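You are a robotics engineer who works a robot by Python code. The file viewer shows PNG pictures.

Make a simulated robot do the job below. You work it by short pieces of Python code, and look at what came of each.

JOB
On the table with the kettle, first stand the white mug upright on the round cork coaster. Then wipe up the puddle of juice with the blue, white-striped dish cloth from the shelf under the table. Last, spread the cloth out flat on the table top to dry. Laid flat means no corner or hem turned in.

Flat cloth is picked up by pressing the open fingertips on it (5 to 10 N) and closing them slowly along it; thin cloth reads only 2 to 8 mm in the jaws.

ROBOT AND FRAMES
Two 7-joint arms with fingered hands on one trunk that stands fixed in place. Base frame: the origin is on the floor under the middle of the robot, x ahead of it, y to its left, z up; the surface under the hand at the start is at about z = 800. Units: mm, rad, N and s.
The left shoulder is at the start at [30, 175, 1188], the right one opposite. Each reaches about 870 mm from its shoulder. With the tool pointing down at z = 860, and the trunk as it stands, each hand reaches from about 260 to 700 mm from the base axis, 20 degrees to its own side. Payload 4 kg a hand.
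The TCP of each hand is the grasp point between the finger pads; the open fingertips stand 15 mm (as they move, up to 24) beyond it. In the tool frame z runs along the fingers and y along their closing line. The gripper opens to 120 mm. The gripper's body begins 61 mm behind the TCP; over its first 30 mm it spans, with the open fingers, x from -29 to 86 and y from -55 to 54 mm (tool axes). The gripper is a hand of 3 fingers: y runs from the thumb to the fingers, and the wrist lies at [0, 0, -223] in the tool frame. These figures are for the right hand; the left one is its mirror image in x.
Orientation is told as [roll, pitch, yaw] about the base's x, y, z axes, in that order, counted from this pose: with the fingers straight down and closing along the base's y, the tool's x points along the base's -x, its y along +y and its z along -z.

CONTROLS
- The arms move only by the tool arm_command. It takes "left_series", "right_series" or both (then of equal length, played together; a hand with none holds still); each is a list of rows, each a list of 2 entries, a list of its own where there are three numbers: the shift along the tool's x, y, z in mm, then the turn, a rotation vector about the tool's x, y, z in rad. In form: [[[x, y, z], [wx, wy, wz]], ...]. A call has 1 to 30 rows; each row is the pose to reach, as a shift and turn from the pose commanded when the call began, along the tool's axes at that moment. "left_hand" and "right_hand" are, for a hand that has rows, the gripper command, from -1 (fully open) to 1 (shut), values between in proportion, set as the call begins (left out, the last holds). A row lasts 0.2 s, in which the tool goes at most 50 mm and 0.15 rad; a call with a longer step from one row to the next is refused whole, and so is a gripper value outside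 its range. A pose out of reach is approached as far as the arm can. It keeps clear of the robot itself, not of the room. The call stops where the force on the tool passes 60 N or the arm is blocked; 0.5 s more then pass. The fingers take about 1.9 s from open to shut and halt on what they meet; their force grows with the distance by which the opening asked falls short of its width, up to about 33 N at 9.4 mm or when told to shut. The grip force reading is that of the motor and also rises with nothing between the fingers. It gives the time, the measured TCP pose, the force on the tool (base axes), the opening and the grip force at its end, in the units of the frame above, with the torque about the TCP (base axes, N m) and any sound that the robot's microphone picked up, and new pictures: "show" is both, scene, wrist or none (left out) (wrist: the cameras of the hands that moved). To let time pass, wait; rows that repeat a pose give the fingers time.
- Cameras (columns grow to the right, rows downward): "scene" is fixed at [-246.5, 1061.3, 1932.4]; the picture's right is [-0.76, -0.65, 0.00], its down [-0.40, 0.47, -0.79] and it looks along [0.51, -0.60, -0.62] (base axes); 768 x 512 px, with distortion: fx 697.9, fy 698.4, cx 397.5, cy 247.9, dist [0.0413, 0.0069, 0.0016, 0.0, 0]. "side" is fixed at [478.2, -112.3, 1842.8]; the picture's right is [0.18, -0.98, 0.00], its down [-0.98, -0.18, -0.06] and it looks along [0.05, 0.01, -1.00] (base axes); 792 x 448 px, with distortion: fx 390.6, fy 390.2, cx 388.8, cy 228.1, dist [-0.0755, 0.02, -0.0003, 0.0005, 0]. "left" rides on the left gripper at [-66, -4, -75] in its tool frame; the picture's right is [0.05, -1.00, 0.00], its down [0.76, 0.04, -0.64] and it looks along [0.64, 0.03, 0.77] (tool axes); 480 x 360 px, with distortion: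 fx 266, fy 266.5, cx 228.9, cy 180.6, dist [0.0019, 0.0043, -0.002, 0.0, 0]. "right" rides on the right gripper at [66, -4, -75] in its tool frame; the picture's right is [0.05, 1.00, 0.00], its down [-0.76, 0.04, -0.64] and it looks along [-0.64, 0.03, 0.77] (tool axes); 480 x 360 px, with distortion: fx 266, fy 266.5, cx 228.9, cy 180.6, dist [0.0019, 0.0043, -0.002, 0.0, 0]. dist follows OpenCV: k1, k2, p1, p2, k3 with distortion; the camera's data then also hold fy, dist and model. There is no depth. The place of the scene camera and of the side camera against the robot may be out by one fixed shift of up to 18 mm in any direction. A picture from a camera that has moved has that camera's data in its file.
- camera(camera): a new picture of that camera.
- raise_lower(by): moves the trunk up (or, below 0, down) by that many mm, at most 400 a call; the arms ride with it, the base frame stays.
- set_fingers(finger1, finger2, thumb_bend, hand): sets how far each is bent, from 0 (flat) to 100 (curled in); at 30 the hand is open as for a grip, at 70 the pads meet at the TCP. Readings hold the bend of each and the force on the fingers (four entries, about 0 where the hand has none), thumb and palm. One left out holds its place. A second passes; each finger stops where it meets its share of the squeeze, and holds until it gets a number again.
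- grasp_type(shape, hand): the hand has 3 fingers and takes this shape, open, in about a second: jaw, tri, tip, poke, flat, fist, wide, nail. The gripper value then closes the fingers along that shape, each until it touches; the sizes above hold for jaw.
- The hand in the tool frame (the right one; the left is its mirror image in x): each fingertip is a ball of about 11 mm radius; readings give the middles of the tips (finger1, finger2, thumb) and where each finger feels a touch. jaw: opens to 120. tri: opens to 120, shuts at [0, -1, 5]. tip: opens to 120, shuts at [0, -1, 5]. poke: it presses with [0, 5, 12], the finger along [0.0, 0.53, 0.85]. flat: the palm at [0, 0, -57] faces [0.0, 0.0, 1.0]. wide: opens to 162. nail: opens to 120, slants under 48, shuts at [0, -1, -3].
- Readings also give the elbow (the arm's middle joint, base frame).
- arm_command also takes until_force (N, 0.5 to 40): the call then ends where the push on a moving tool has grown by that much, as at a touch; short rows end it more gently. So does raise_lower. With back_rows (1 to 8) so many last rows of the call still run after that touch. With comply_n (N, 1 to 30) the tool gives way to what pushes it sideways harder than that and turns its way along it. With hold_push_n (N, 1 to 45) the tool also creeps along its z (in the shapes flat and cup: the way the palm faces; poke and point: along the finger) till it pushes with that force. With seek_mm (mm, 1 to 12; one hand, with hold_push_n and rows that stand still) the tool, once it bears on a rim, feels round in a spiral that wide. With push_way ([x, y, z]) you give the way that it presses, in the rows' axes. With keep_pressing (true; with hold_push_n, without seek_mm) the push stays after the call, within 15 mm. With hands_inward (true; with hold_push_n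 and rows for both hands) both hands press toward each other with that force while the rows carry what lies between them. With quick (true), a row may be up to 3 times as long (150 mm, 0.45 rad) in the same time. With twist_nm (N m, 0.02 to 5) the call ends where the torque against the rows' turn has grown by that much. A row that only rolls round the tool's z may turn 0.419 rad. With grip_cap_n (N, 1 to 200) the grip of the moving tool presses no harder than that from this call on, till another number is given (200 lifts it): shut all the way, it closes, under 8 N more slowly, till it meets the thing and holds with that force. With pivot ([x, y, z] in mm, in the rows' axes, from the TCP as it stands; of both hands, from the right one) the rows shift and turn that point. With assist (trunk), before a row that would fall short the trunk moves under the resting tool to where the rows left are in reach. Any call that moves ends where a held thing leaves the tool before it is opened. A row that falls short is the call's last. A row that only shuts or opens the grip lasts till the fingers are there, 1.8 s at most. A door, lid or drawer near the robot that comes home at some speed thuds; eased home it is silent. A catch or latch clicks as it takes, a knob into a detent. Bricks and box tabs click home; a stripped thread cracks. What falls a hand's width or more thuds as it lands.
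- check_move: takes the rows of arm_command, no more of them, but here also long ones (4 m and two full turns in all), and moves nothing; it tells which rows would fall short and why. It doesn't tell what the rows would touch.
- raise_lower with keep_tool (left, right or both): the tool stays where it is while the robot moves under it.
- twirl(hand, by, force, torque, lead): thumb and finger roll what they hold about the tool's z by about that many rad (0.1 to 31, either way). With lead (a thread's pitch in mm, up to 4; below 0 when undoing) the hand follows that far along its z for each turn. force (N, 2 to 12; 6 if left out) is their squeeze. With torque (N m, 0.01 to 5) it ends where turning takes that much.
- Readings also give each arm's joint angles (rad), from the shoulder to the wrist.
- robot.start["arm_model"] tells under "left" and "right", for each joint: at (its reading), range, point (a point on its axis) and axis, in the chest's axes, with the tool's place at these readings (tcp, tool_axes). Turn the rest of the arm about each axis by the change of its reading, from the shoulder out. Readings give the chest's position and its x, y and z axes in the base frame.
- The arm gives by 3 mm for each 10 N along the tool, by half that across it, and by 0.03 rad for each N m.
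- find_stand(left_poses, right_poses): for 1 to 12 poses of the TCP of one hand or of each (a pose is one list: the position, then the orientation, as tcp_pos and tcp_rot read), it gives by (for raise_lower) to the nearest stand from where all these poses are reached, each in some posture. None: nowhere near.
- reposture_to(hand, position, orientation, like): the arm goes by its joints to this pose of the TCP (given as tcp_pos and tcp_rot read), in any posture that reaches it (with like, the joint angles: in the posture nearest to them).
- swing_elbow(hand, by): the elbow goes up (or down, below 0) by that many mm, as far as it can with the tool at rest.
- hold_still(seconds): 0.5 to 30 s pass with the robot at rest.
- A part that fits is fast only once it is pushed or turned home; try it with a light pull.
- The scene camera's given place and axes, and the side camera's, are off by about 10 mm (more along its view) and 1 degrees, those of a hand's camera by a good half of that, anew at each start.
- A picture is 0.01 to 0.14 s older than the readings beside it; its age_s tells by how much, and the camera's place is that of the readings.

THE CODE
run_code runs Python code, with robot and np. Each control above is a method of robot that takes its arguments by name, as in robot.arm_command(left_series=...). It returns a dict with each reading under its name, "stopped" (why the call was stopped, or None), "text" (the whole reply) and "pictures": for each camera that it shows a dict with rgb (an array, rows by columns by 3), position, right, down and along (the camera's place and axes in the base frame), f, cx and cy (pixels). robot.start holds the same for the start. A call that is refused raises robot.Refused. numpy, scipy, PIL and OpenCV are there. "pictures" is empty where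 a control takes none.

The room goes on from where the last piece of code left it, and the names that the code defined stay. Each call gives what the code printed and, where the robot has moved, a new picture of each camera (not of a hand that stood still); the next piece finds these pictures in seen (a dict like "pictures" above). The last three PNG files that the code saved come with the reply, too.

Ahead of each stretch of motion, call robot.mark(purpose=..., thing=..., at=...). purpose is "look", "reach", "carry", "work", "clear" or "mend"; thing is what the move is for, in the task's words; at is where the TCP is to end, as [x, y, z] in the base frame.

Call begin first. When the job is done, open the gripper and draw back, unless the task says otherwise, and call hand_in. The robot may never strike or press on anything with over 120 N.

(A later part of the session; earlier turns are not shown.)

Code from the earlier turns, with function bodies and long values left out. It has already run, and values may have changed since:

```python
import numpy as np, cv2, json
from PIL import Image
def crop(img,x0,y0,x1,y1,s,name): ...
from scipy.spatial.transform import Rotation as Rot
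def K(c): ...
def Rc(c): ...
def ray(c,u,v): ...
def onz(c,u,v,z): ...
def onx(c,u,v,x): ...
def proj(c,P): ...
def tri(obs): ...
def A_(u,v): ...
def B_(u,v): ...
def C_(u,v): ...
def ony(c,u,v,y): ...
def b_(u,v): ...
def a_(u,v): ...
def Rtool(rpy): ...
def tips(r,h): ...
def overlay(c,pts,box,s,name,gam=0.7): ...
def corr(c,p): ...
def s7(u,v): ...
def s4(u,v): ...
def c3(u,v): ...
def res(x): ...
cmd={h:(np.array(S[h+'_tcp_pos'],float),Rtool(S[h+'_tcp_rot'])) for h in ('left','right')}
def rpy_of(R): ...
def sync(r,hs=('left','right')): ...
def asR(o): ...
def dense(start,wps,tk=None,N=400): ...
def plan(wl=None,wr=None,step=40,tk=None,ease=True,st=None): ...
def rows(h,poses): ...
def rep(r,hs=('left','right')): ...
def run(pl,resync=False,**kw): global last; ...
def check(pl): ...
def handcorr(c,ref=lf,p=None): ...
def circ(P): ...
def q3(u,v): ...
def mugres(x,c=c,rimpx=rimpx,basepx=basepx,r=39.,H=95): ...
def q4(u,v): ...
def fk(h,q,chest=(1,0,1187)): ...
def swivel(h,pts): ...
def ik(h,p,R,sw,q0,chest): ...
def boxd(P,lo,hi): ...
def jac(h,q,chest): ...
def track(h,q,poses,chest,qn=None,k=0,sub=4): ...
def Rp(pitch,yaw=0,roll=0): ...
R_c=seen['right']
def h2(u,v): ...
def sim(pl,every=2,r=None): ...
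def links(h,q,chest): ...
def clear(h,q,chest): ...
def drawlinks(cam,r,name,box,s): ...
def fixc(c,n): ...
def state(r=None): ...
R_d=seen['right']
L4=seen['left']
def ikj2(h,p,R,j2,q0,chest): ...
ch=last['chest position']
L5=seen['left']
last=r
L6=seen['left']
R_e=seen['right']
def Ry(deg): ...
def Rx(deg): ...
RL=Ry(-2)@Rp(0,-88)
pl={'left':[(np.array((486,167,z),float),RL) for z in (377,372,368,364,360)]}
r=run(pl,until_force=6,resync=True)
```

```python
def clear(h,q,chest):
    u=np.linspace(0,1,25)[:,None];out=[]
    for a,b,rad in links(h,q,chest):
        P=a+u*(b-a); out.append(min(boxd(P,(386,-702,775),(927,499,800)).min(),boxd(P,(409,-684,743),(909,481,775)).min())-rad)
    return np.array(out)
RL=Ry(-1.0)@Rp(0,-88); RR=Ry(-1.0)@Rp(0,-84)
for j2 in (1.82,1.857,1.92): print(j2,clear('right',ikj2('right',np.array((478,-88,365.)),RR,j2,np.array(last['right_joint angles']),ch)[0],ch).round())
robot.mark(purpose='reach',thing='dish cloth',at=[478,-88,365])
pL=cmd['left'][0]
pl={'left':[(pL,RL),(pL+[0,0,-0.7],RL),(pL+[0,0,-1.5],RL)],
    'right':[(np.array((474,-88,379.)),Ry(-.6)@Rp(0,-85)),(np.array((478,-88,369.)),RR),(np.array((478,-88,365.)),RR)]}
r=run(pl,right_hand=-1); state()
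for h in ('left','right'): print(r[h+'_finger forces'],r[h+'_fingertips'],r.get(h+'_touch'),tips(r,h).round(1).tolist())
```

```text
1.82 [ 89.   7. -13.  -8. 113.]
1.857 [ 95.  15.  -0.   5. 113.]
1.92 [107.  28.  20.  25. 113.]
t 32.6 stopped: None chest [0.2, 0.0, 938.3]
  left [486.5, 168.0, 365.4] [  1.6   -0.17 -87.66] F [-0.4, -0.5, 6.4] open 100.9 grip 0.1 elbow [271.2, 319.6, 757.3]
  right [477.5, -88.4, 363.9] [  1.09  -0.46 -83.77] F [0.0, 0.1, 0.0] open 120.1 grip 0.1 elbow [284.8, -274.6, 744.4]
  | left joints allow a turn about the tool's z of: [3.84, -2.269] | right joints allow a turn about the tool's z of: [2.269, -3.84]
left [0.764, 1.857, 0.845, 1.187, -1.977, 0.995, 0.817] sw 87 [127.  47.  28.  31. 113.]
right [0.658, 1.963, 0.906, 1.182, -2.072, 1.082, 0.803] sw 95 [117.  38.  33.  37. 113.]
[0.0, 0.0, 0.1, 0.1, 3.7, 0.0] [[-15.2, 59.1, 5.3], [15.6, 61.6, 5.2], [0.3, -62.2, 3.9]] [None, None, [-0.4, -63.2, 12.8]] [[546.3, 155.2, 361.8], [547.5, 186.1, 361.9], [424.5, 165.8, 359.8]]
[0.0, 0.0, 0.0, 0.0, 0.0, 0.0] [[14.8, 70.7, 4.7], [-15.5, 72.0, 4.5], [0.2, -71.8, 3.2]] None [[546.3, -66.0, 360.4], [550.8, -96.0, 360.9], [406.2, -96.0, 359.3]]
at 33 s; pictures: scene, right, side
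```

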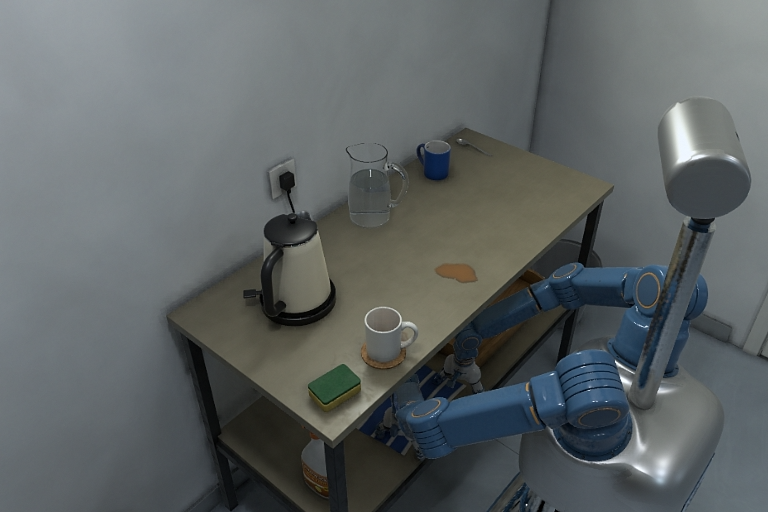

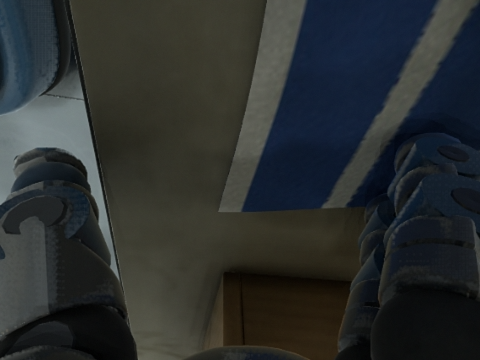

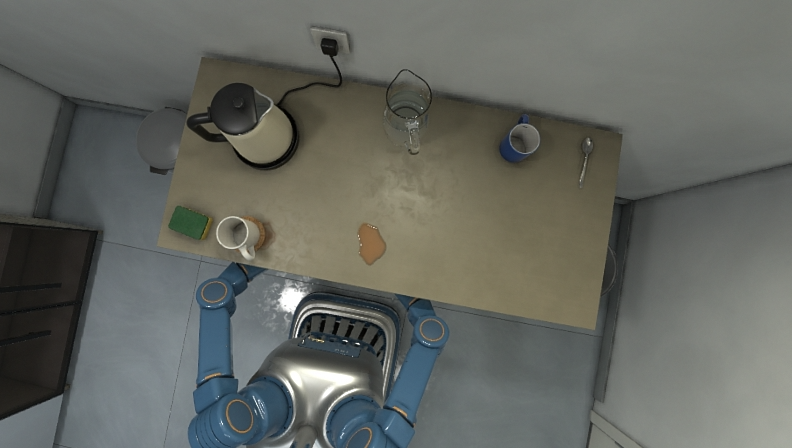

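```python
def fing(r=None):
    r=r or last
    for h in ('left','right'): print(h,r[h+'_finger forces'],r[h+'_fingertips'],r.get(h+'_touch'),tips(r,h).round(1).tolist())
RL=Ry(-0.1)@Rp(0,-88)
pl={'left':[(cmd['left'][0],RL)]*2,'right':[cmd['right']]*2}
r=run(pl,hold_push_n=8); state(); fing()
```

```text
t 33.5 stopped: None chest [1.0, 0.0, 938.0]
  left [486.9, 167.7, 365.3] [  1.2    0.23 -87.78] F [-1.8, -0.2, 6.6] open 99.2 grip 0.0 elbow [277.0, 316.3, 760.4]
  right [477.0, -86.8, 363.8] [  1.66  -0.4  -83.77] F [-1.3, -0.5, 4.0] open 119.7 grip 0.1 elbow [286.5, -272.8, 742.0]
  | left joints allow a turn about the tool's z of: [3.84, -2.269] | right joints allow a turn about the tool's z of: [2.269, -3.84]
left [0.754, 1.861, 0.845, 1.173, -1.967, 1.002, 0.812] sw 87 [125.  44.  27.  30. 114.]
right [0.658, 1.967, 0.902, 1.178, -2.08, 1.07, 0.808] sw 95 [116.  37.  34.  39. 115.]
left [0.1, 0.1, 0.0, 0.1, 1.6, 0.0] [[-15.0, 60.9, 4.2], [15.6, 61.6, 5.2], [0.3, -62.2, 3.9]] [None, None, [0.3, -61.2, 13.4]] [[548.4, 155.1, 362.3], [547.9, 185.7, 361.5], [424.8, 165.6, 360.1]]
right [0.0, 0.0, 0.1, 0.0, 0.0, 0.0] [[14.7, 70.6, 3.9], [-15.9, 71.5, 4.0], [0.2, -71.8, 3.2]] None [[545.7, -64.5, 361.8], [549.9, -94.8, 362.0], [405.7, -94.4, 358.5]]
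at 33 s; pictures: scene, side
```

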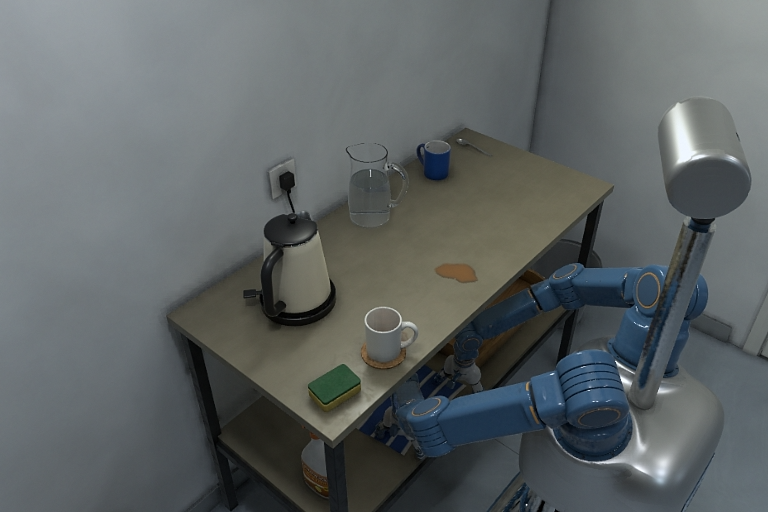

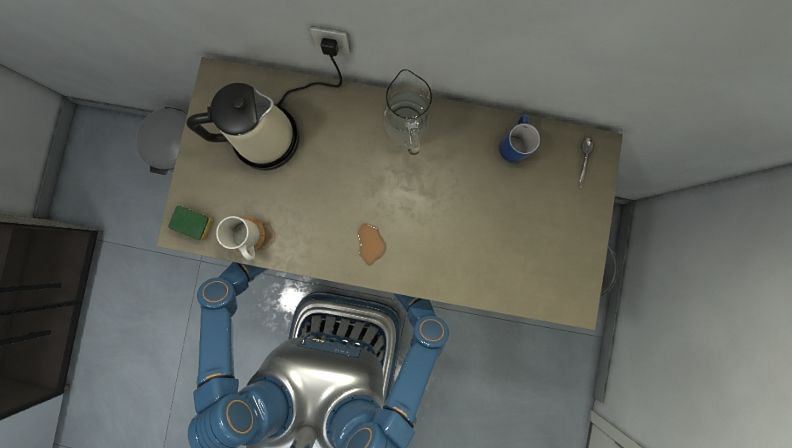

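```python
robot.mark(purpose='work',thing='dish cloth',at=[487,168,365])
pL,pR=cmd['left'][0],cmd['right'][0]
pl={'left':[(pL,Ry(-a)@Rp(0,-88)) for a in (0.2,0.5,0.9,1.4,1.8)],'right':[(pR,Ry(-a)@Rp(0,-84)) for a in (0.8,0.8,1.0,1.3,1.7)]}
r=run(pl,hold_push_n=8,left_hand=0.2,right_hand=0.15,show='wrist'); state(); fing()
def both(r,name='a.png',g=0.5,s=2):
    ims=[(255*(r['pictures'][h]['rgb']/255.)**g).astype(np.uint8) for h in ('left','right')]
    Image.fromarray(cv2.resize(np.hstack(ims),None,fx=s,fy=s,interpolation=cv2.INTER_CUBIC)).save(name)
both(r)
```

```text
t 35.0 stopped: None chest [0.8, 0.1, 938.0]
  left [486.7, 167.7, 366.0] [  2.23   0.11 -87.72] F [-2.9, -0.3, 8.4] open 73.6 grip 33.0 elbow [273.7, 320.3, 760.7]
  right [480.3, -87.3, 365.1] [  2.46  -0.11 -83.65] F [-0.1, 0.4, 8.6] open 87.0 grip 0.0 elbow [282.4, -278.9, 743.3]
  | left joints allow a turn about the tool's z of: [3.84, -2.269] | right joints allow a turn about the tool's z of: [2.269, -3.84]
left [0.763, 1.854, 0.836, 1.197, -1.991, 0.99, 0.836] sw 86 [126.  46.  28.  31. 113.]
right [0.667, 1.96, 0.899, 1.197, -2.089, 1.061, 0.819] sw 95 [117.  38.  34.  39. 114.]
left [0.0, 0.0, 0.0, 0.0, 6.2, 0.1] [[-15.8, 36.0, 4.2], [15.4, 36.4, 3.7], [-0.4, -60.2, 2.7]] [None, None, [-3.8, -64.2, 14.5]] [[523.4, 153.4, 363.2], [522.6, 184.5, 363.8], [426.7, 164.9, 361.0]]
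right [0.1, 0.0, 0.1, 0.1, 1.9, 0.0] [[15.0, 41.9, 4.3], [-14.4, 41.4, 4.5], [-0.1, -66.9, 4.5]] [None, None, [-1.0, -59.8, 12.6]] [[520.4, -67.7, 362.6], [523.2, -97.0, 362.4], [414.1, -94.8, 357.7]]
at 35 s; pictures: scene, right, left, side, a.png
```

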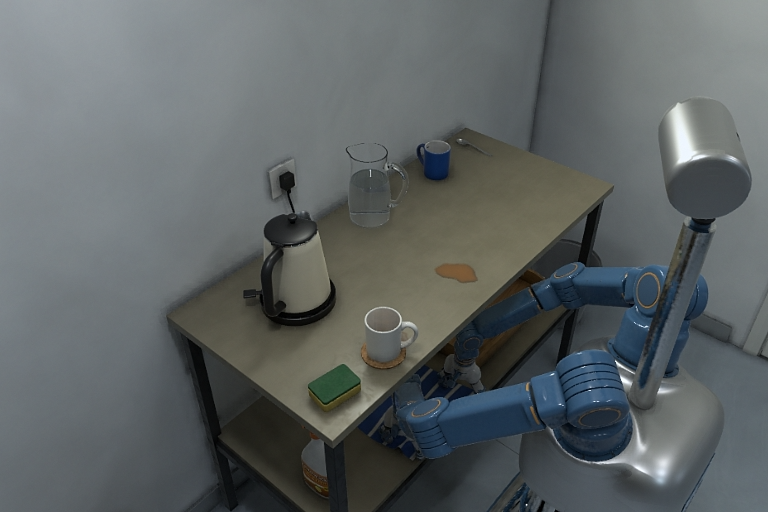

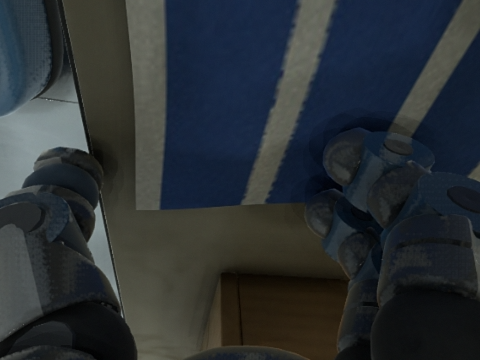

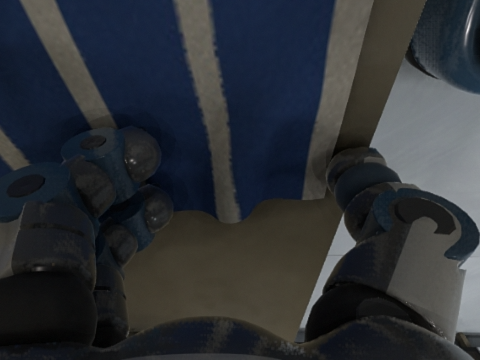

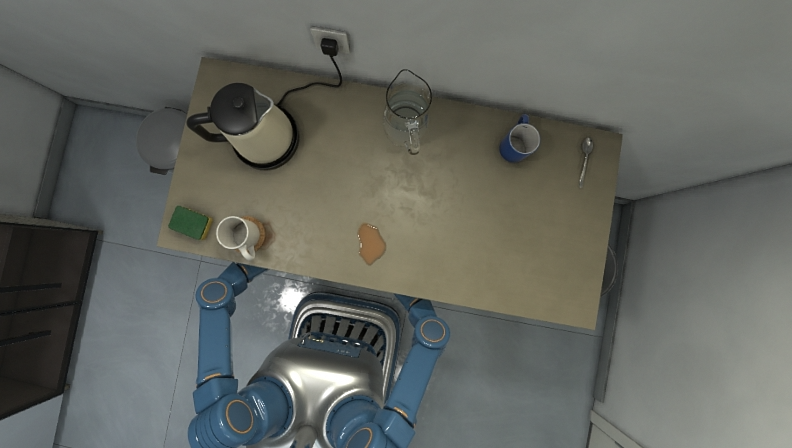

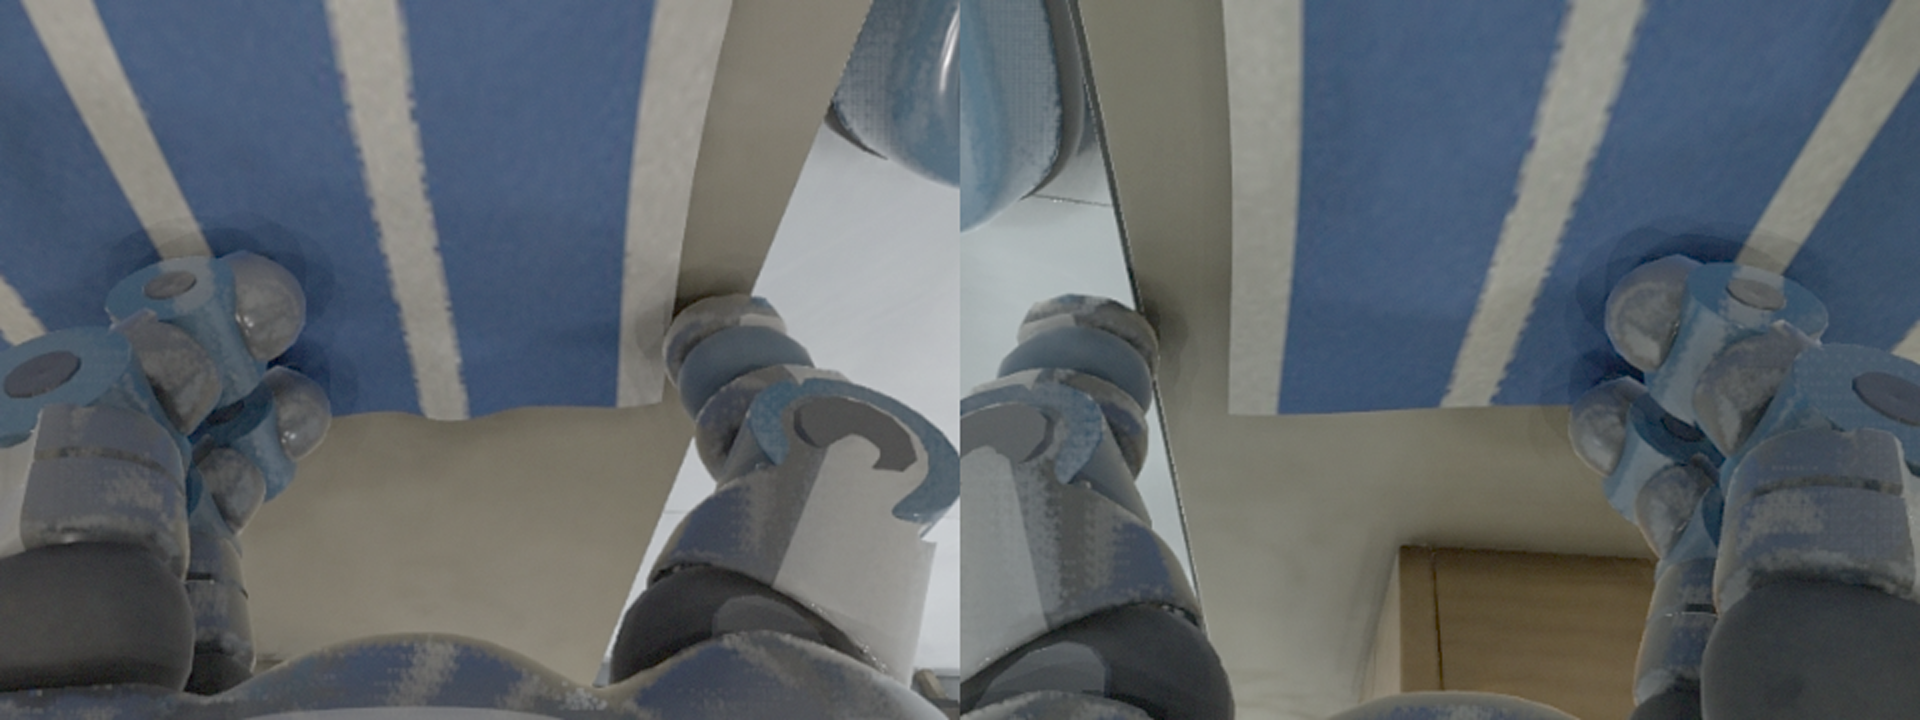

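```python
r=robot.camera(camera='left'); r2=robot.camera(camera='right'); r2['pictures']['left']=r['pictures']['left']; last=r2; rep(r2); fing(); print(r2['left_bend'],r2['right_bend'],r2.get('left_mean force'),r2.get('right_mean force')); both(r2)
```

```text
Traceback (most recent call last):
  File "code37", line 2, in <module>
    r=robot.camera(camera='left'); r2=robot.camera(camera='right'); r2['pictures']['left']=r['pictures']['left']; last=r2; rep(r2); fing(); print(r2['left_bend'],r2['right_bend'],r2.get('left_mean force'),r2.get('right_mean force')); both(r2)
                                                                                                                           ~~~^^^^
  File "code5", line 35, in rep
    print('t',r['t'],'stopped:',r['stopped'],'chest',r.get('chest position'))
              ~^^^^^
KeyError: 't'
at 37 s; pictures: none, as the robot has not moved
```

```python
print(r2.keys()); print(r2['text']); both(r2)
```

```text
dict_keys(['stopped', 'text', 'taken', 'pictures'])
taken
at 37 s; pictures: a.png
```

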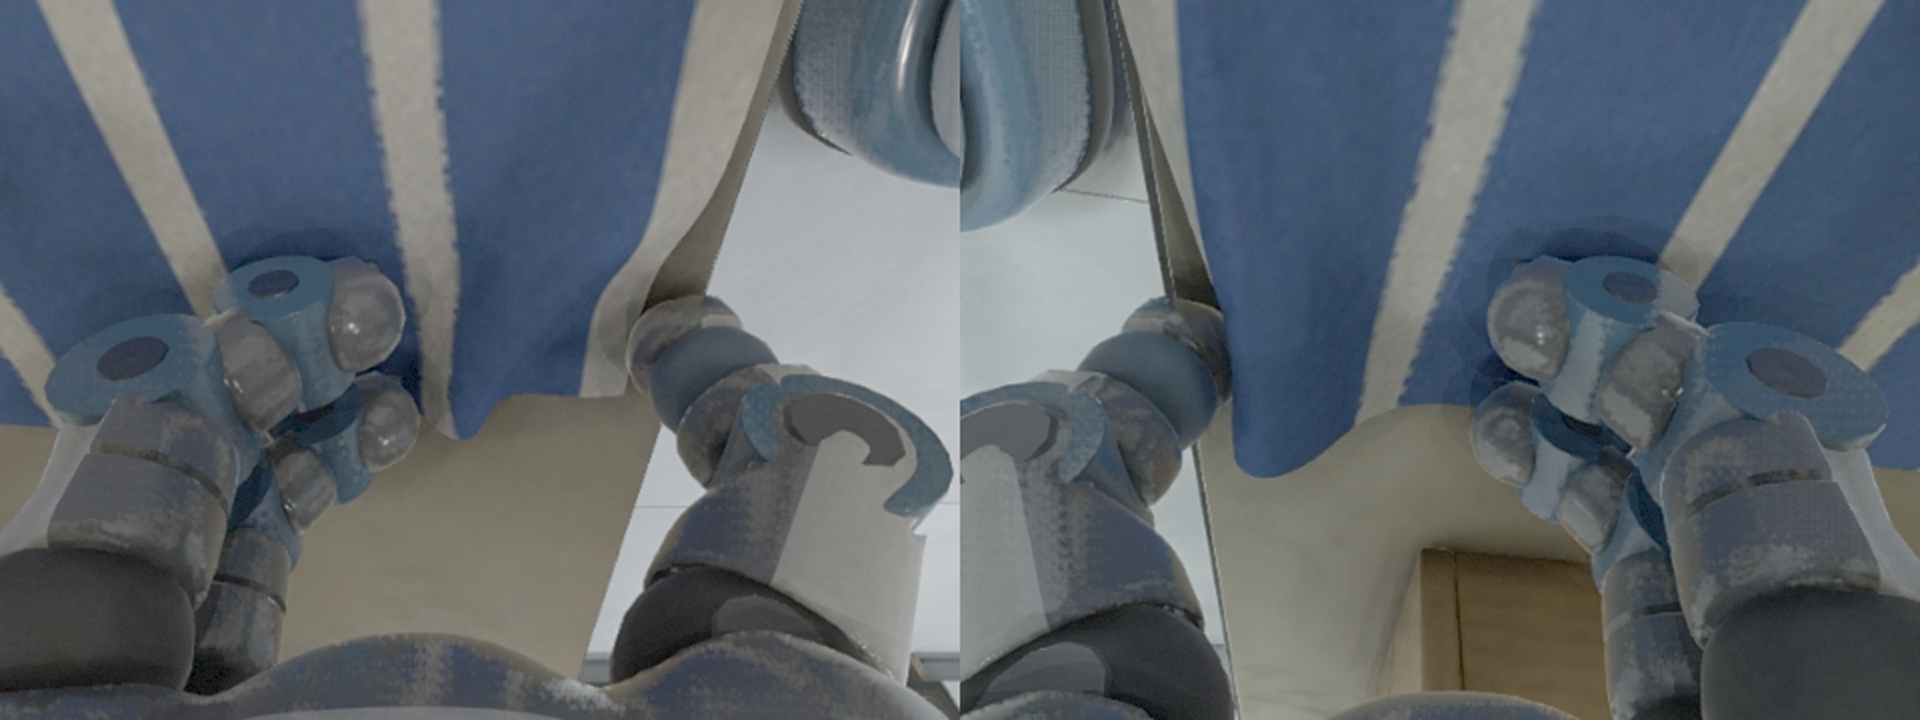

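```python
r=robot.hold_still(seconds=0.5); last=r; rep(r); fing(); print(r['left_bend'],r['right_bend'],r.get('left_mean force'),r.get('right_mean force'))
```

```text
t 38.0 stopped: None chest [-0.3, -1.1, 939.2]
  left [477.8, 166.3, 364.2] [  0.52   0.   -88.01] F [-18.4, 0.2, 6.0] open 53.2 grip 18.3 elbow [273.0, 321.4, 760.1]
  right [471.8, -88.3, 363.7] [  0.52  -0.4  -83.82] F [-10.8, -3.2, 9.3] open 49.9 grip 0.0 elbow [285.3, -273.7, 745.4]
left [0.1, 0.0, 0.1, 0.0, 21.1, 0.1] [[-15.2, 15.9, 0.4], [14.7, 18.7, 0.8], [-0.5, -53.2, 3.7]] [None, None, [-6.1, -57.4, 15.3]] [[494.2, 151.7, 363.9], [496.0, 181.6, 363.6], [424.7, 164.0, 360.0]]
right [0.0, 0.0, 0.0, 0.0, 13.3, 0.0] [[15.6, 18.0, 2.0], [-14.7, 18.8, 2.1], [-0.4, -49.2, 3.3]] [None, None, [-4.6, -52.2, 14.7]] [[488.0, -70.9, 361.8], [492.1, -100.9, 361.9], [423.0, -94.0, 360.0]]
[74.0, 73.0, 44.0] [72.0, 72.0, 45.0] [-18.38, 0.11, 6.42] [-11.86, -2.43, 8.12]
at 38 s; pictures: scene, right, left, side
```

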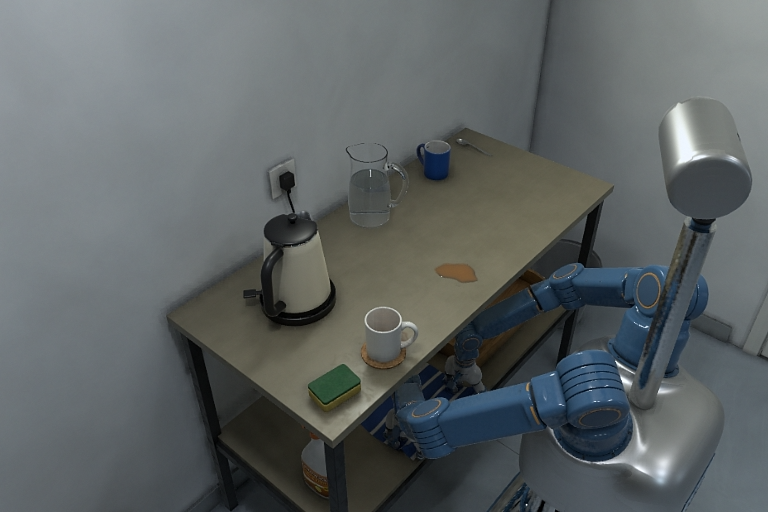

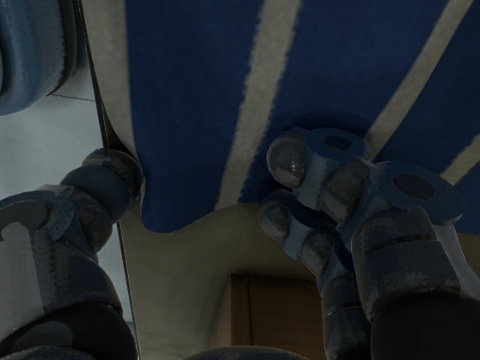

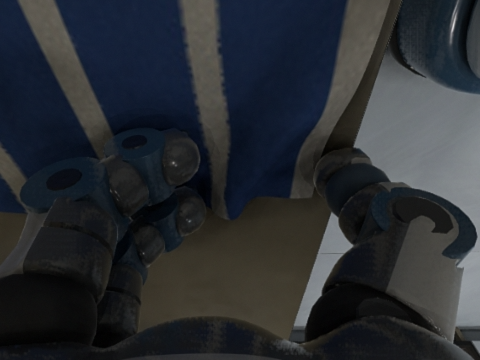

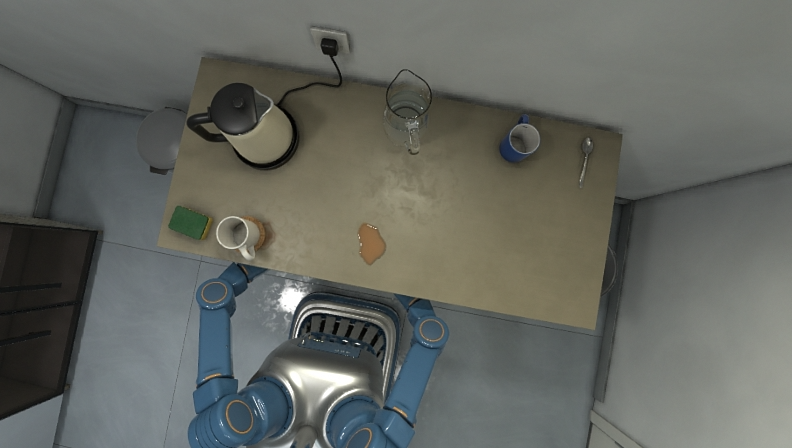

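```python
robot.mark(purpose='work',thing='dish cloth',at=[450,167,365])
pL,pR=cmd['left'][0],cmd['right'][0]
sl=[8,14,19,24,28,32,35]; sr=[6,11,16,20,24,27,30]
pl={'left':[(pL+[-s,-s*0.035,0],Ry(a)@Rp(0,-88)) for s,a in zip(sl,(-1,-.3,.2,.4,.5,.5,.5))],
    'right':[(pR+[-s,-s*0.1,0],Ry(a)@Rp(0,-84)) for s,a in zip(sr,(-1.2,-.7,-.3,0,0,0,0))]}
r=run(pl,hold_push_n=7,left_hand=0.7,right_hand=0.7,show='wrist'); fing(); print(r['left_bend'],r['right_bend']); both(r)
```

```text
t 40.3 stopped: None chest [-1.3, 0.2, 938.2]
  left [446.0, 164.7, 362.1] [ -1.2    0.23 -87.95] F [-14.7, 1.6, 6.6] open 20.9 grip 17.3 elbow [265.7, 336.5, 762.5]
  right [447.3, -90.7, 367.3] [  0.34  -0.17 -83.94] F [1.3, 0.1, 3.3] open 48.3 grip 0.1 elbow [277.8, -297.0, 746.9]
  | left joints allow a turn about the tool's z of: [4.014, -2.269] | right joints allow a turn about the tool's z of: [2.094, -4.014]
left [0.0, 0.0, 0.1, 0.0, 14.6, 0.0] [[-15.2, -1.9, -1.1], [15.8, -1.1, -3.0], [-0.4, -26.1, 1.4]] [None, None, [-6.8, -25.1, 15.3]] [[444.7, 149.4, 363.2], [444.4, 180.4, 365.2], [419.9, 163.4, 361.2]]
right [0.1, 0.0, 0.0, 0.0, 0.0, 0.1] [[14.5, 33.6, 4.8], [-14.9, 31.8, 3.5], [-0.1, -37.3, 3.3]] None [[479.2, -72.7, 362.7], [480.5, -102.2, 364.0], [410.2, -94.7, 363.8]]
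[81.0, 82.0, 58.0] [55.0, 56.0, 53.0]
at 40 s; pictures: scene, right, left, side, a.png
```

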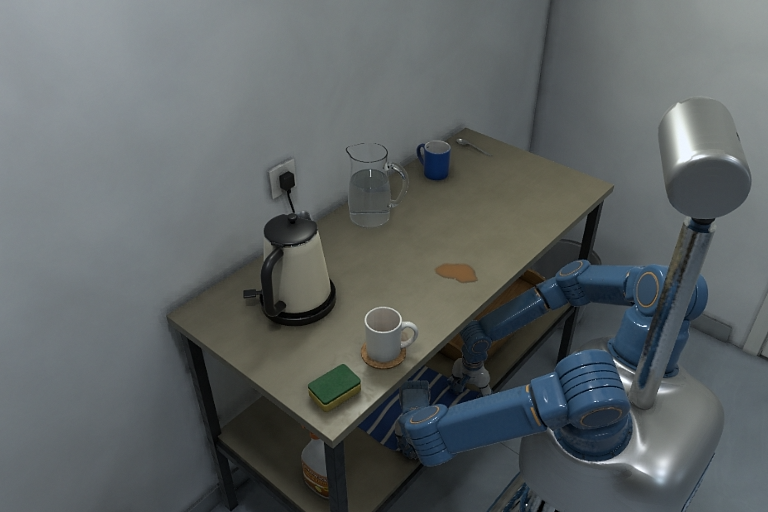

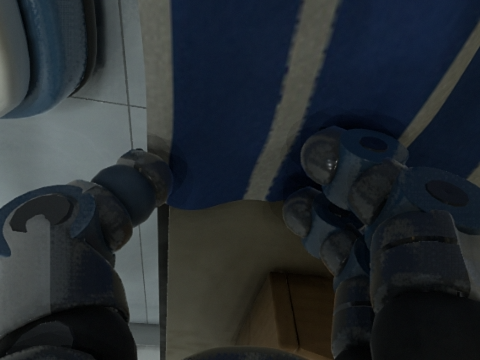

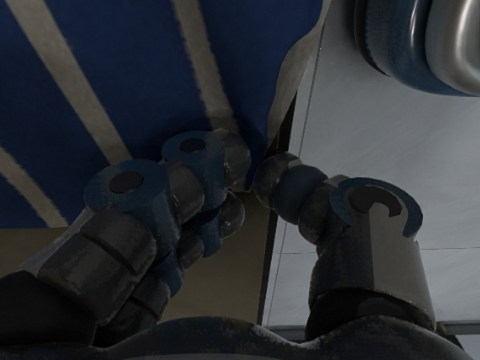

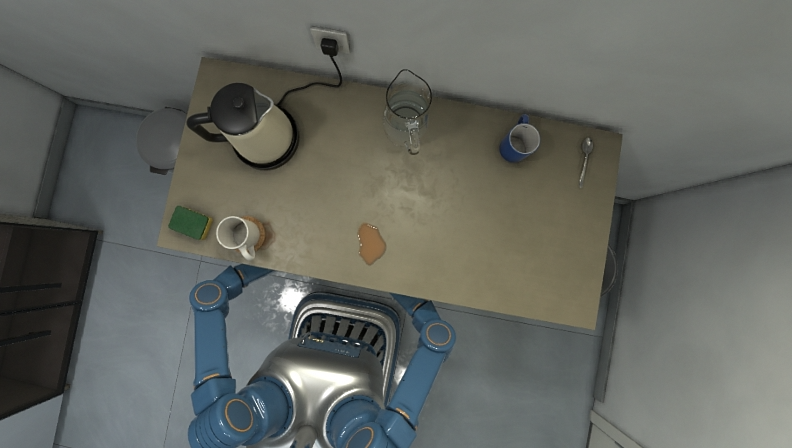

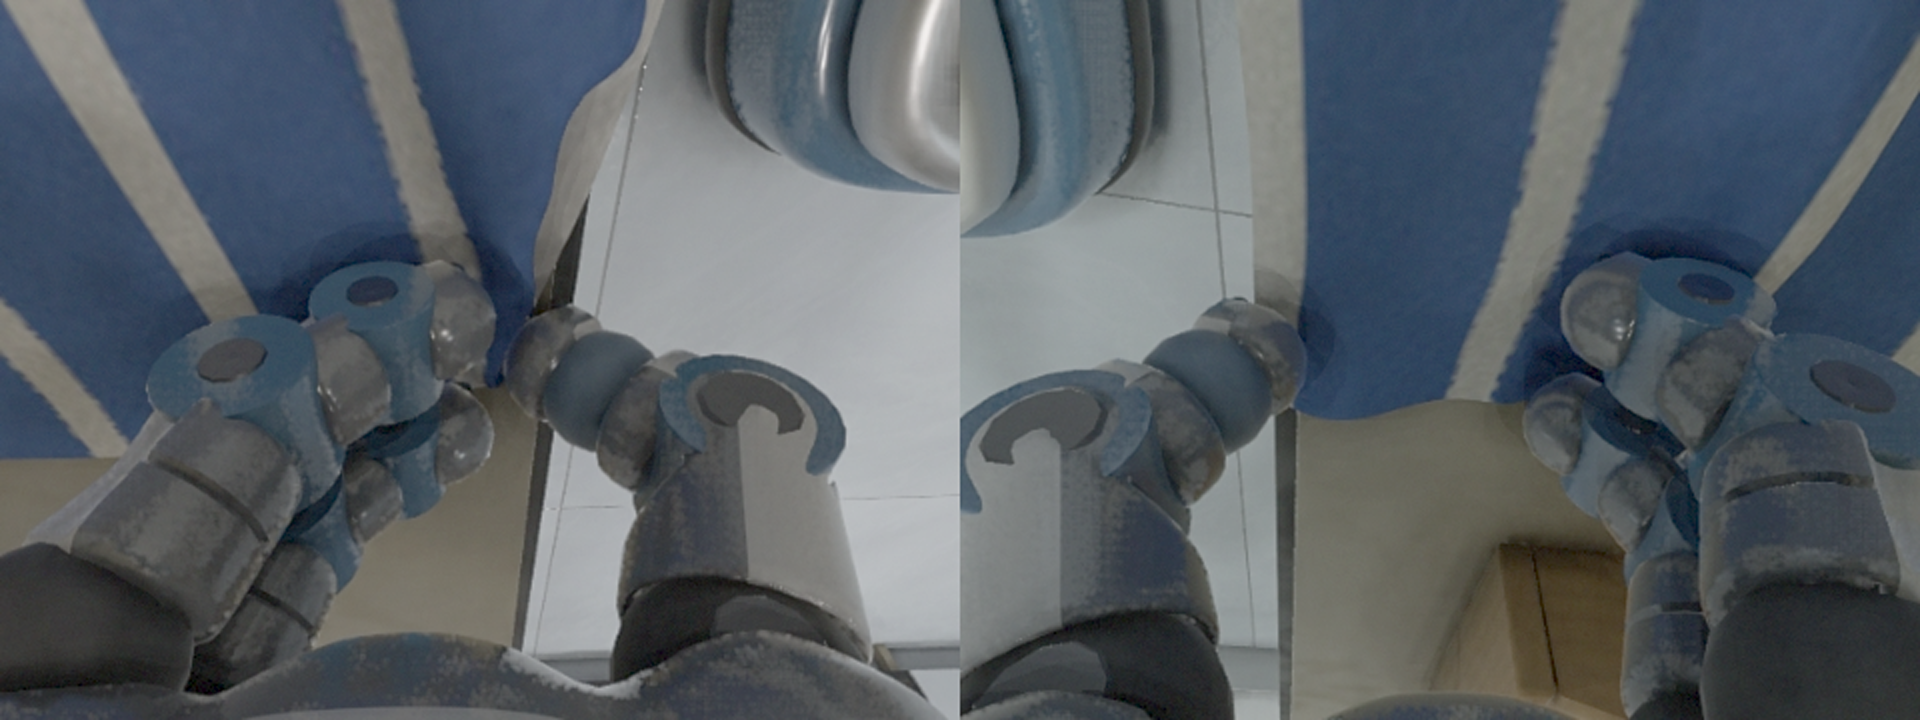

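```python
print(last['text'])
rl=robot.camera(camera='left')['pictures']['left']; rr=robot.camera(camera='right')['pictures']['right']
overlay(rl,[],(150,20,350,260),5,'a.png',0.45)
overlay(rr,[],(80,60,380,260),4,'b.png',0.45)
print('right hem',[onz(rr,u,v,352)[:2] for u,v in ((146,140),(144,70),(140,5))],'side',onz(rr,200,208,352),onz(rr,280,200,352),'shelf edge',onz(rr,168,260,350))
```

```text
t: 40.3
left_tcp_pos: [446.0, 164.7, 362.1]
left_tcp_rot: [-0.021, 0.004, -1.535]
left_wrist_force: [-14.7, 1.6, 6.6]
left_moment: [-0.04, 0.33, -0.19]
left_opening: 20.9
left_grasp_force: 17.3
left_shape: jaw
left_bend: [81.0, 82.0, 58.0]
left_finger forces: [0.0, 0.0, 0.1, 0.0, 14.6, 0.0]
left_fingertips: [[-15.2, -1.9, -1.1], [15.8, -1.1, -3.0], [-0.4, -26.1, 1.4]]
left_touch: [-, -, [-6.8, -25.1, 15.3]]
left_joint angles: [0.813, 1.831, 0.782, 1.321, -1.995, 1.018, 0.904]
left_elbow: [265.7, 336.5, 762.5]
right_tcp_pos: [447.3, -90.7, 367.3]
right_tcp_rot: [0.006, -0.003, -1.465]
right_wrist_force: [1.3, 0.1, 3.3]
right_moment: [0.03, -0.12, 0.0]
right_opening: 48.3
right_grasp_force: 0.1
right_shape: jaw
right_bend: [55.0, 56.0, 53.0]
right_finger forces: [0.1, 0.0, 0.0, 0.0, 0.0, 0.1]
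right_fingertips: [[14.5, 33.6, 4.8], [-14.9, 31.8, 3.5], [-0.1, -37.3, 3.3]]
right_joint angles: [0.717, 1.932, 0.852, 1.318, -2.1, 1.094, 0.89]
right_elbow: [277.8, -297.0, 746.9]
left joints allow a turn about the tool's z of: [4.014, -2.269]
right joints allow a turn about the tool's z of: [2.094, -4.014]
trunk travel left (down, up): [0.0, 540.0]
chest position: [-1.3, 0.2, 938.2]
chest axes: [[1.0, 0.0, 0.0006], [0.0, 1.0, 0.0001], [-0.0006, -0.0001, 1.0]]
right hem [array([413.13, -86.98]), array([413.55, -59.78]), array([413.25, -41.65])] side [ 437.75 -122.3   352.  ] [ 475.16 -110.98  352.  ] shelf edge [ 422.56 -173.09  350.  ]
at 43 s; pictures: a.png, b.png
```

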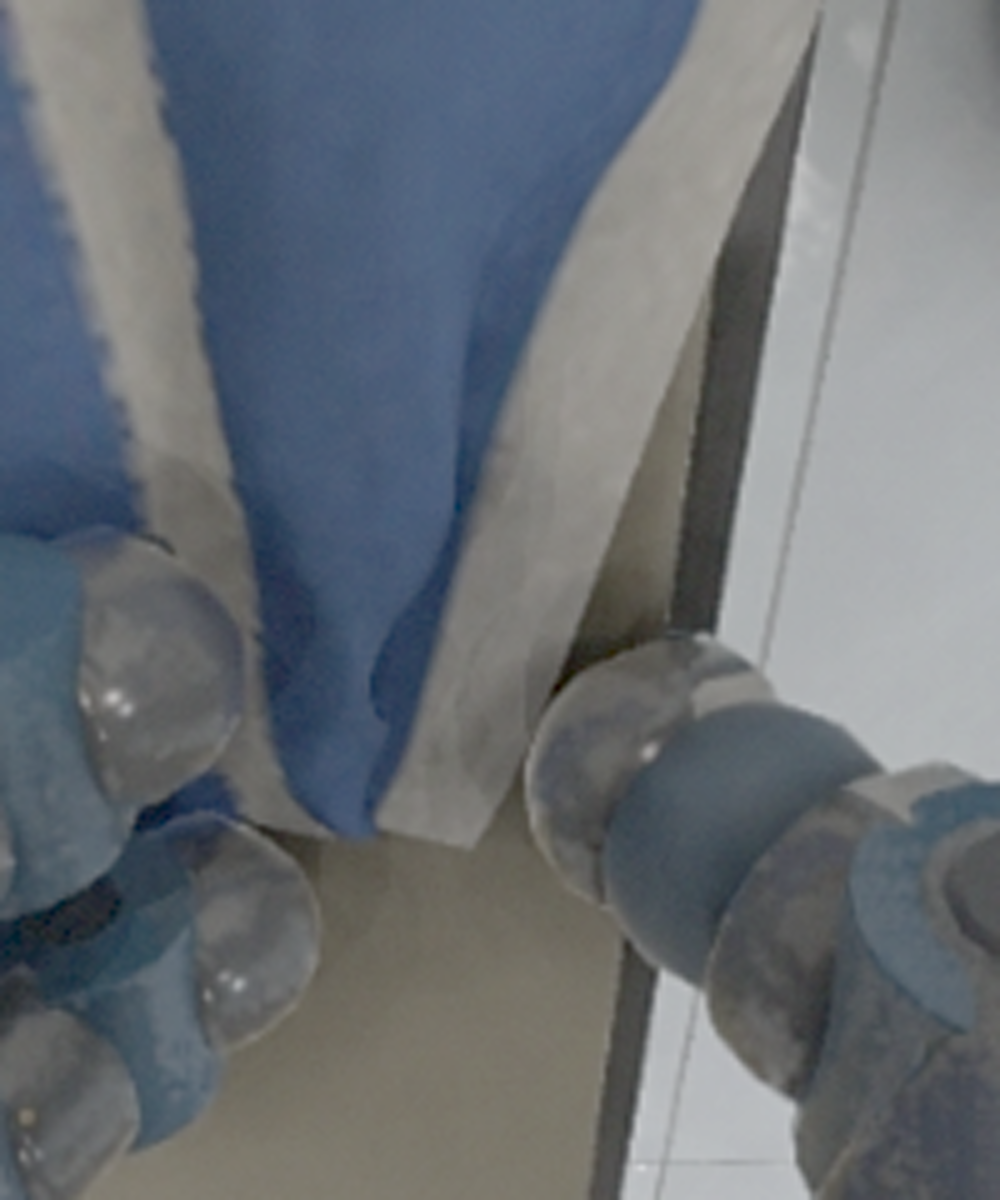

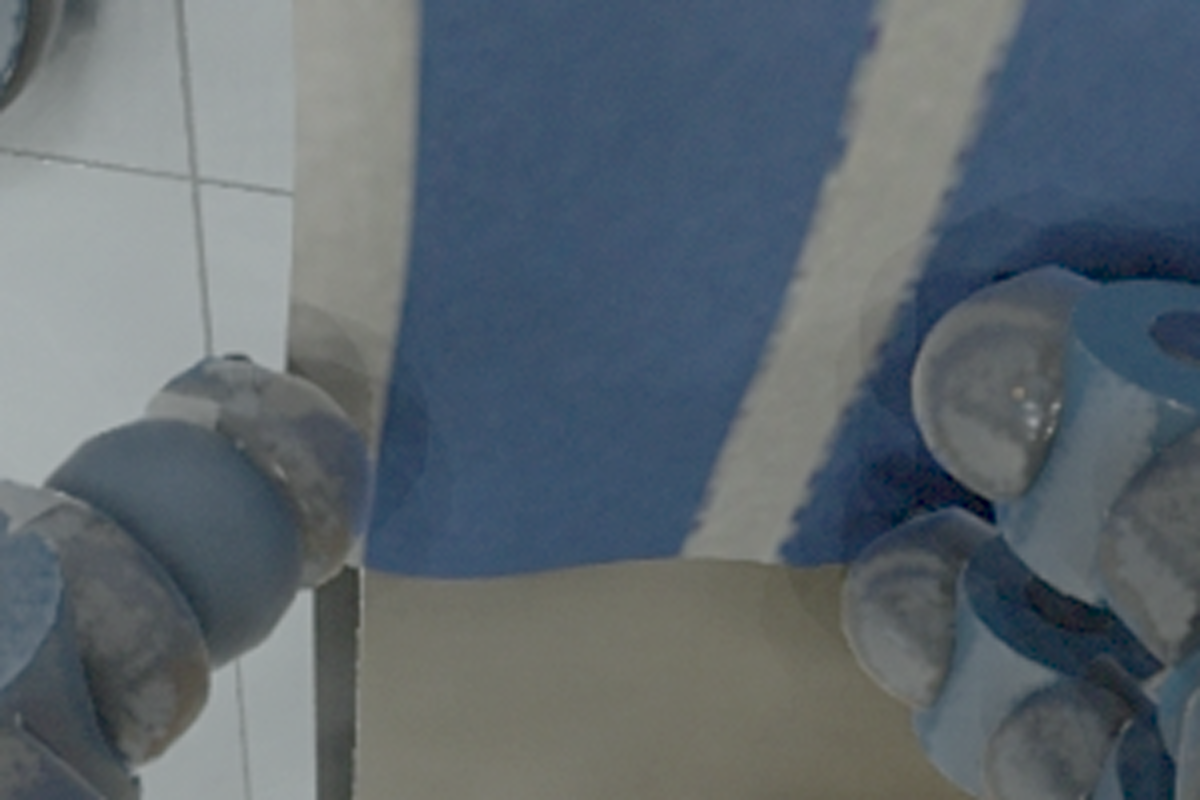

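```python
robot.mark(purpose='mend',thing='dish cloth',at=[472,166,378])
RL=Ry(-1)@Rp(0,-88); RR=Ry(-1)@Rp(0,-84)
pl={'left':[(np.array(p,float),RL) for p in ((450,165,374),(453,165,382),(463,165.5,382),(472,166,380))],
    'right':[(np.array(p,float),RR) for p in ((447,-91,374),(450,-91,381),(461,-90,381),(471,-90,379))]}
r=run(pl,left_hand=-0.1,right_hand=-0.1,show='wrist'); state(); fing(); print(r['left_bend'],r['right_bend']); both(r)
```

```text
t 44.3 stopped: None chest [1.0, 1.0, 939.1]
  left [471.7, 167.9, 377.5] [  1.55  -0.06 -87.49] F [0.6, 1.0, -0.6] open 65.8 grip 0.0 elbow [273.0, 333.9, 771.0]
  right [470.1, -90.4, 379.4] [  0.97  -0.34 -83.82] F [0.3, -0.1, 0.5] open 66.3 grip 0.0 elbow [298.9, -284.2, 773.2]
  | left joints allow a turn about the tool's z of: [4.014, -2.269] | right joints allow a turn about the tool's z of: [2.269, -3.84]
left [0.787, 1.803, 0.808, 1.309, -1.991, 1.005, 0.904] sw 85 [129.  47.  25.  24.  99.]
right [0.623, 1.857, 0.787, 1.278, -1.977, 1.025, 0.901] sw 85 [104.  23.   7.  11.  98.]
left [0.1, 0.0, 0.0, 0.1, 0.1, 0.0] [[-15.4, 44.0, 4.5], [15.1, 43.4, 5.8], [-0.2, -44.3, 3.6]] None [[516.4, 154.4, 374.2], [514.5, 184.9, 372.9], [427.6, 165.8, 372.7]]
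right [0.1, 0.0, 0.0, 0.0, 0.0, 0.1] [[14.8, 44.1, 4.5], [-15.1, 44.4, 5.2], [-0.7, -45.2, 2.7]] None [[512.4, -71.0, 375.6], [516.0, -100.7, 375.0], [425.3, -96.0, 375.9]]
[48.0, 48.0, 48.0] [48.0, 48.0, 48.0]
at 44 s; pictures: scene, right, left, side, a.png
```

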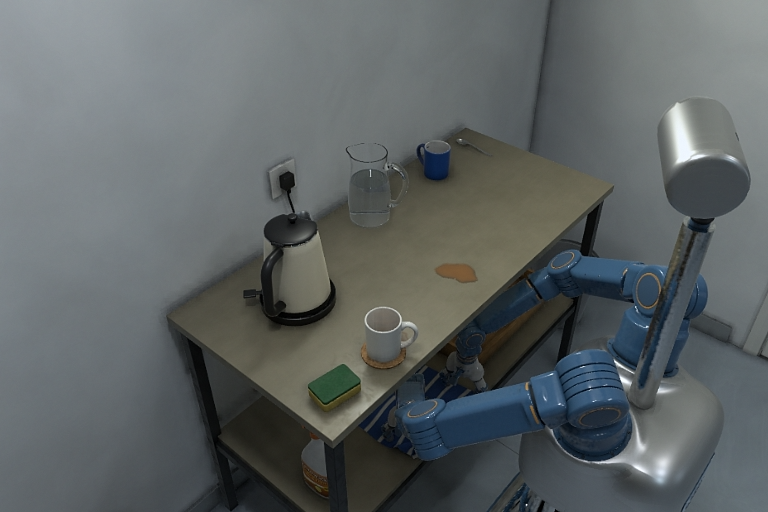

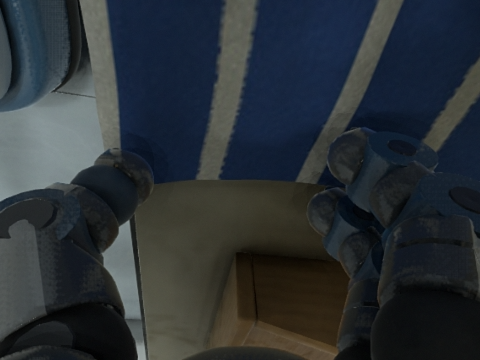

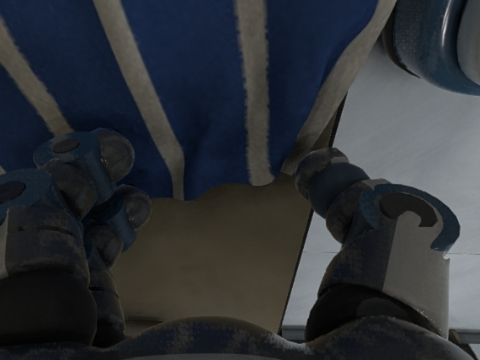

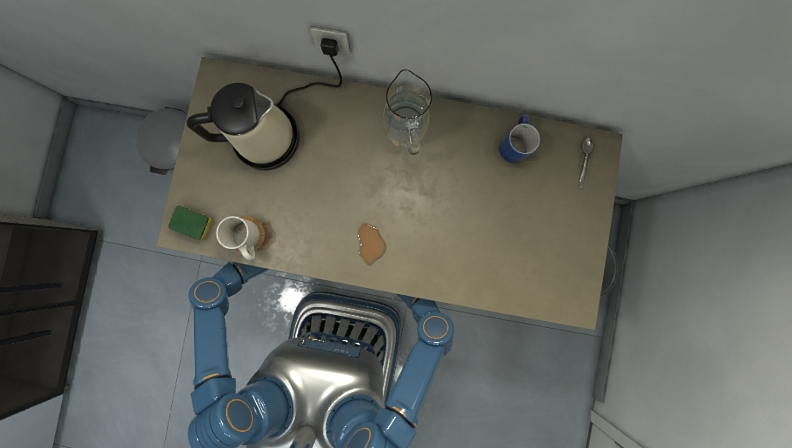

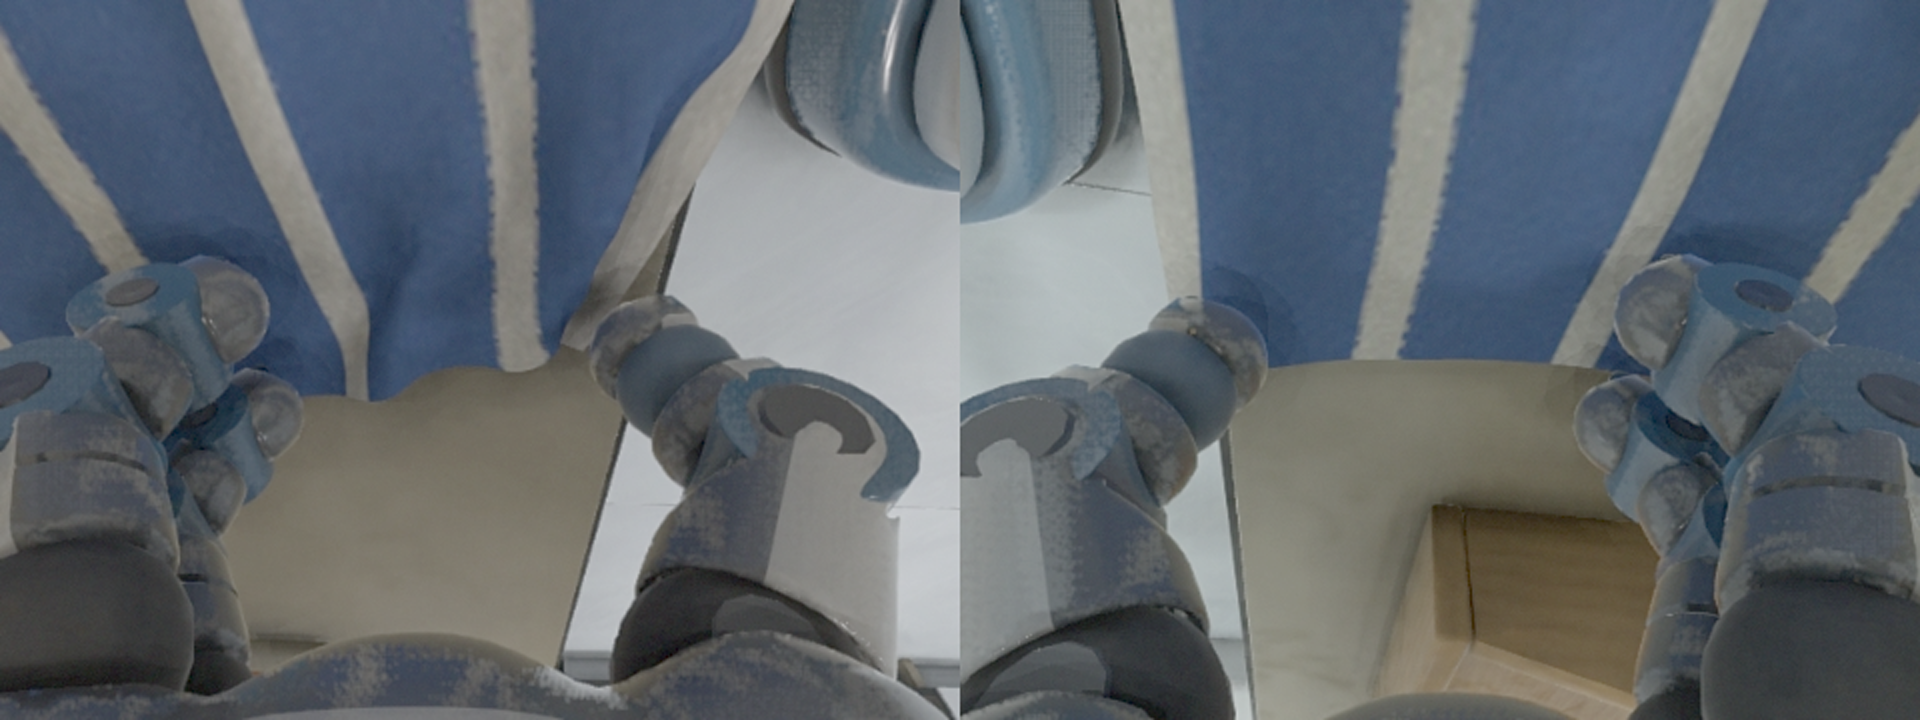

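```python
cl=handcorr(seen['left']); cr=seen['right']
print('left hem',[onz(cl,u,v,352)[:2] for u,v in ((283,173),(300,160),(322,128),(345,95),(395,5))],'side',[onz(cl,u,v,352)[:2] for u,v in ((235,184),(152,198))],'edge',onz(cl,345,100,350))
print('right hem',[onz(cr,u,v,352)[:2] for u,v in ((104,150),(92,80),(80,0))],'side',[onz(cr,u,v,352)[:2] for u,v in ((155,184),(250,179),(320,184))])
tl=tips(last,'left');tl[:,2]=352; tr=tips(last,'right');tr[:,2]=352
overlay(cl,tl,(100,40,420,260),3,'a.png',0.45); overlay(cr,tr,(60,40,380,260),3,'b.png',0.45)
```

```text
left hem [array([441.01, 181.27]), array([433.59, 173.01]), array([426.55, 155.26]), array([420.36, 139.99]), array([412.09, 109.06])] side [array([465.81, 188.96]), array([513.05, 199.88])] edge [418.94 143.02 350.  ]
right hem [array([ 414.11, -100.45]), array([414.11, -68.57]), array([414.69, -43.23])] side [array([ 436.52, -117.83]), array([ 483.54, -107.53]), array([ 519.92, -105.59])]
at 44 s; pictures: a.png, b.png
```

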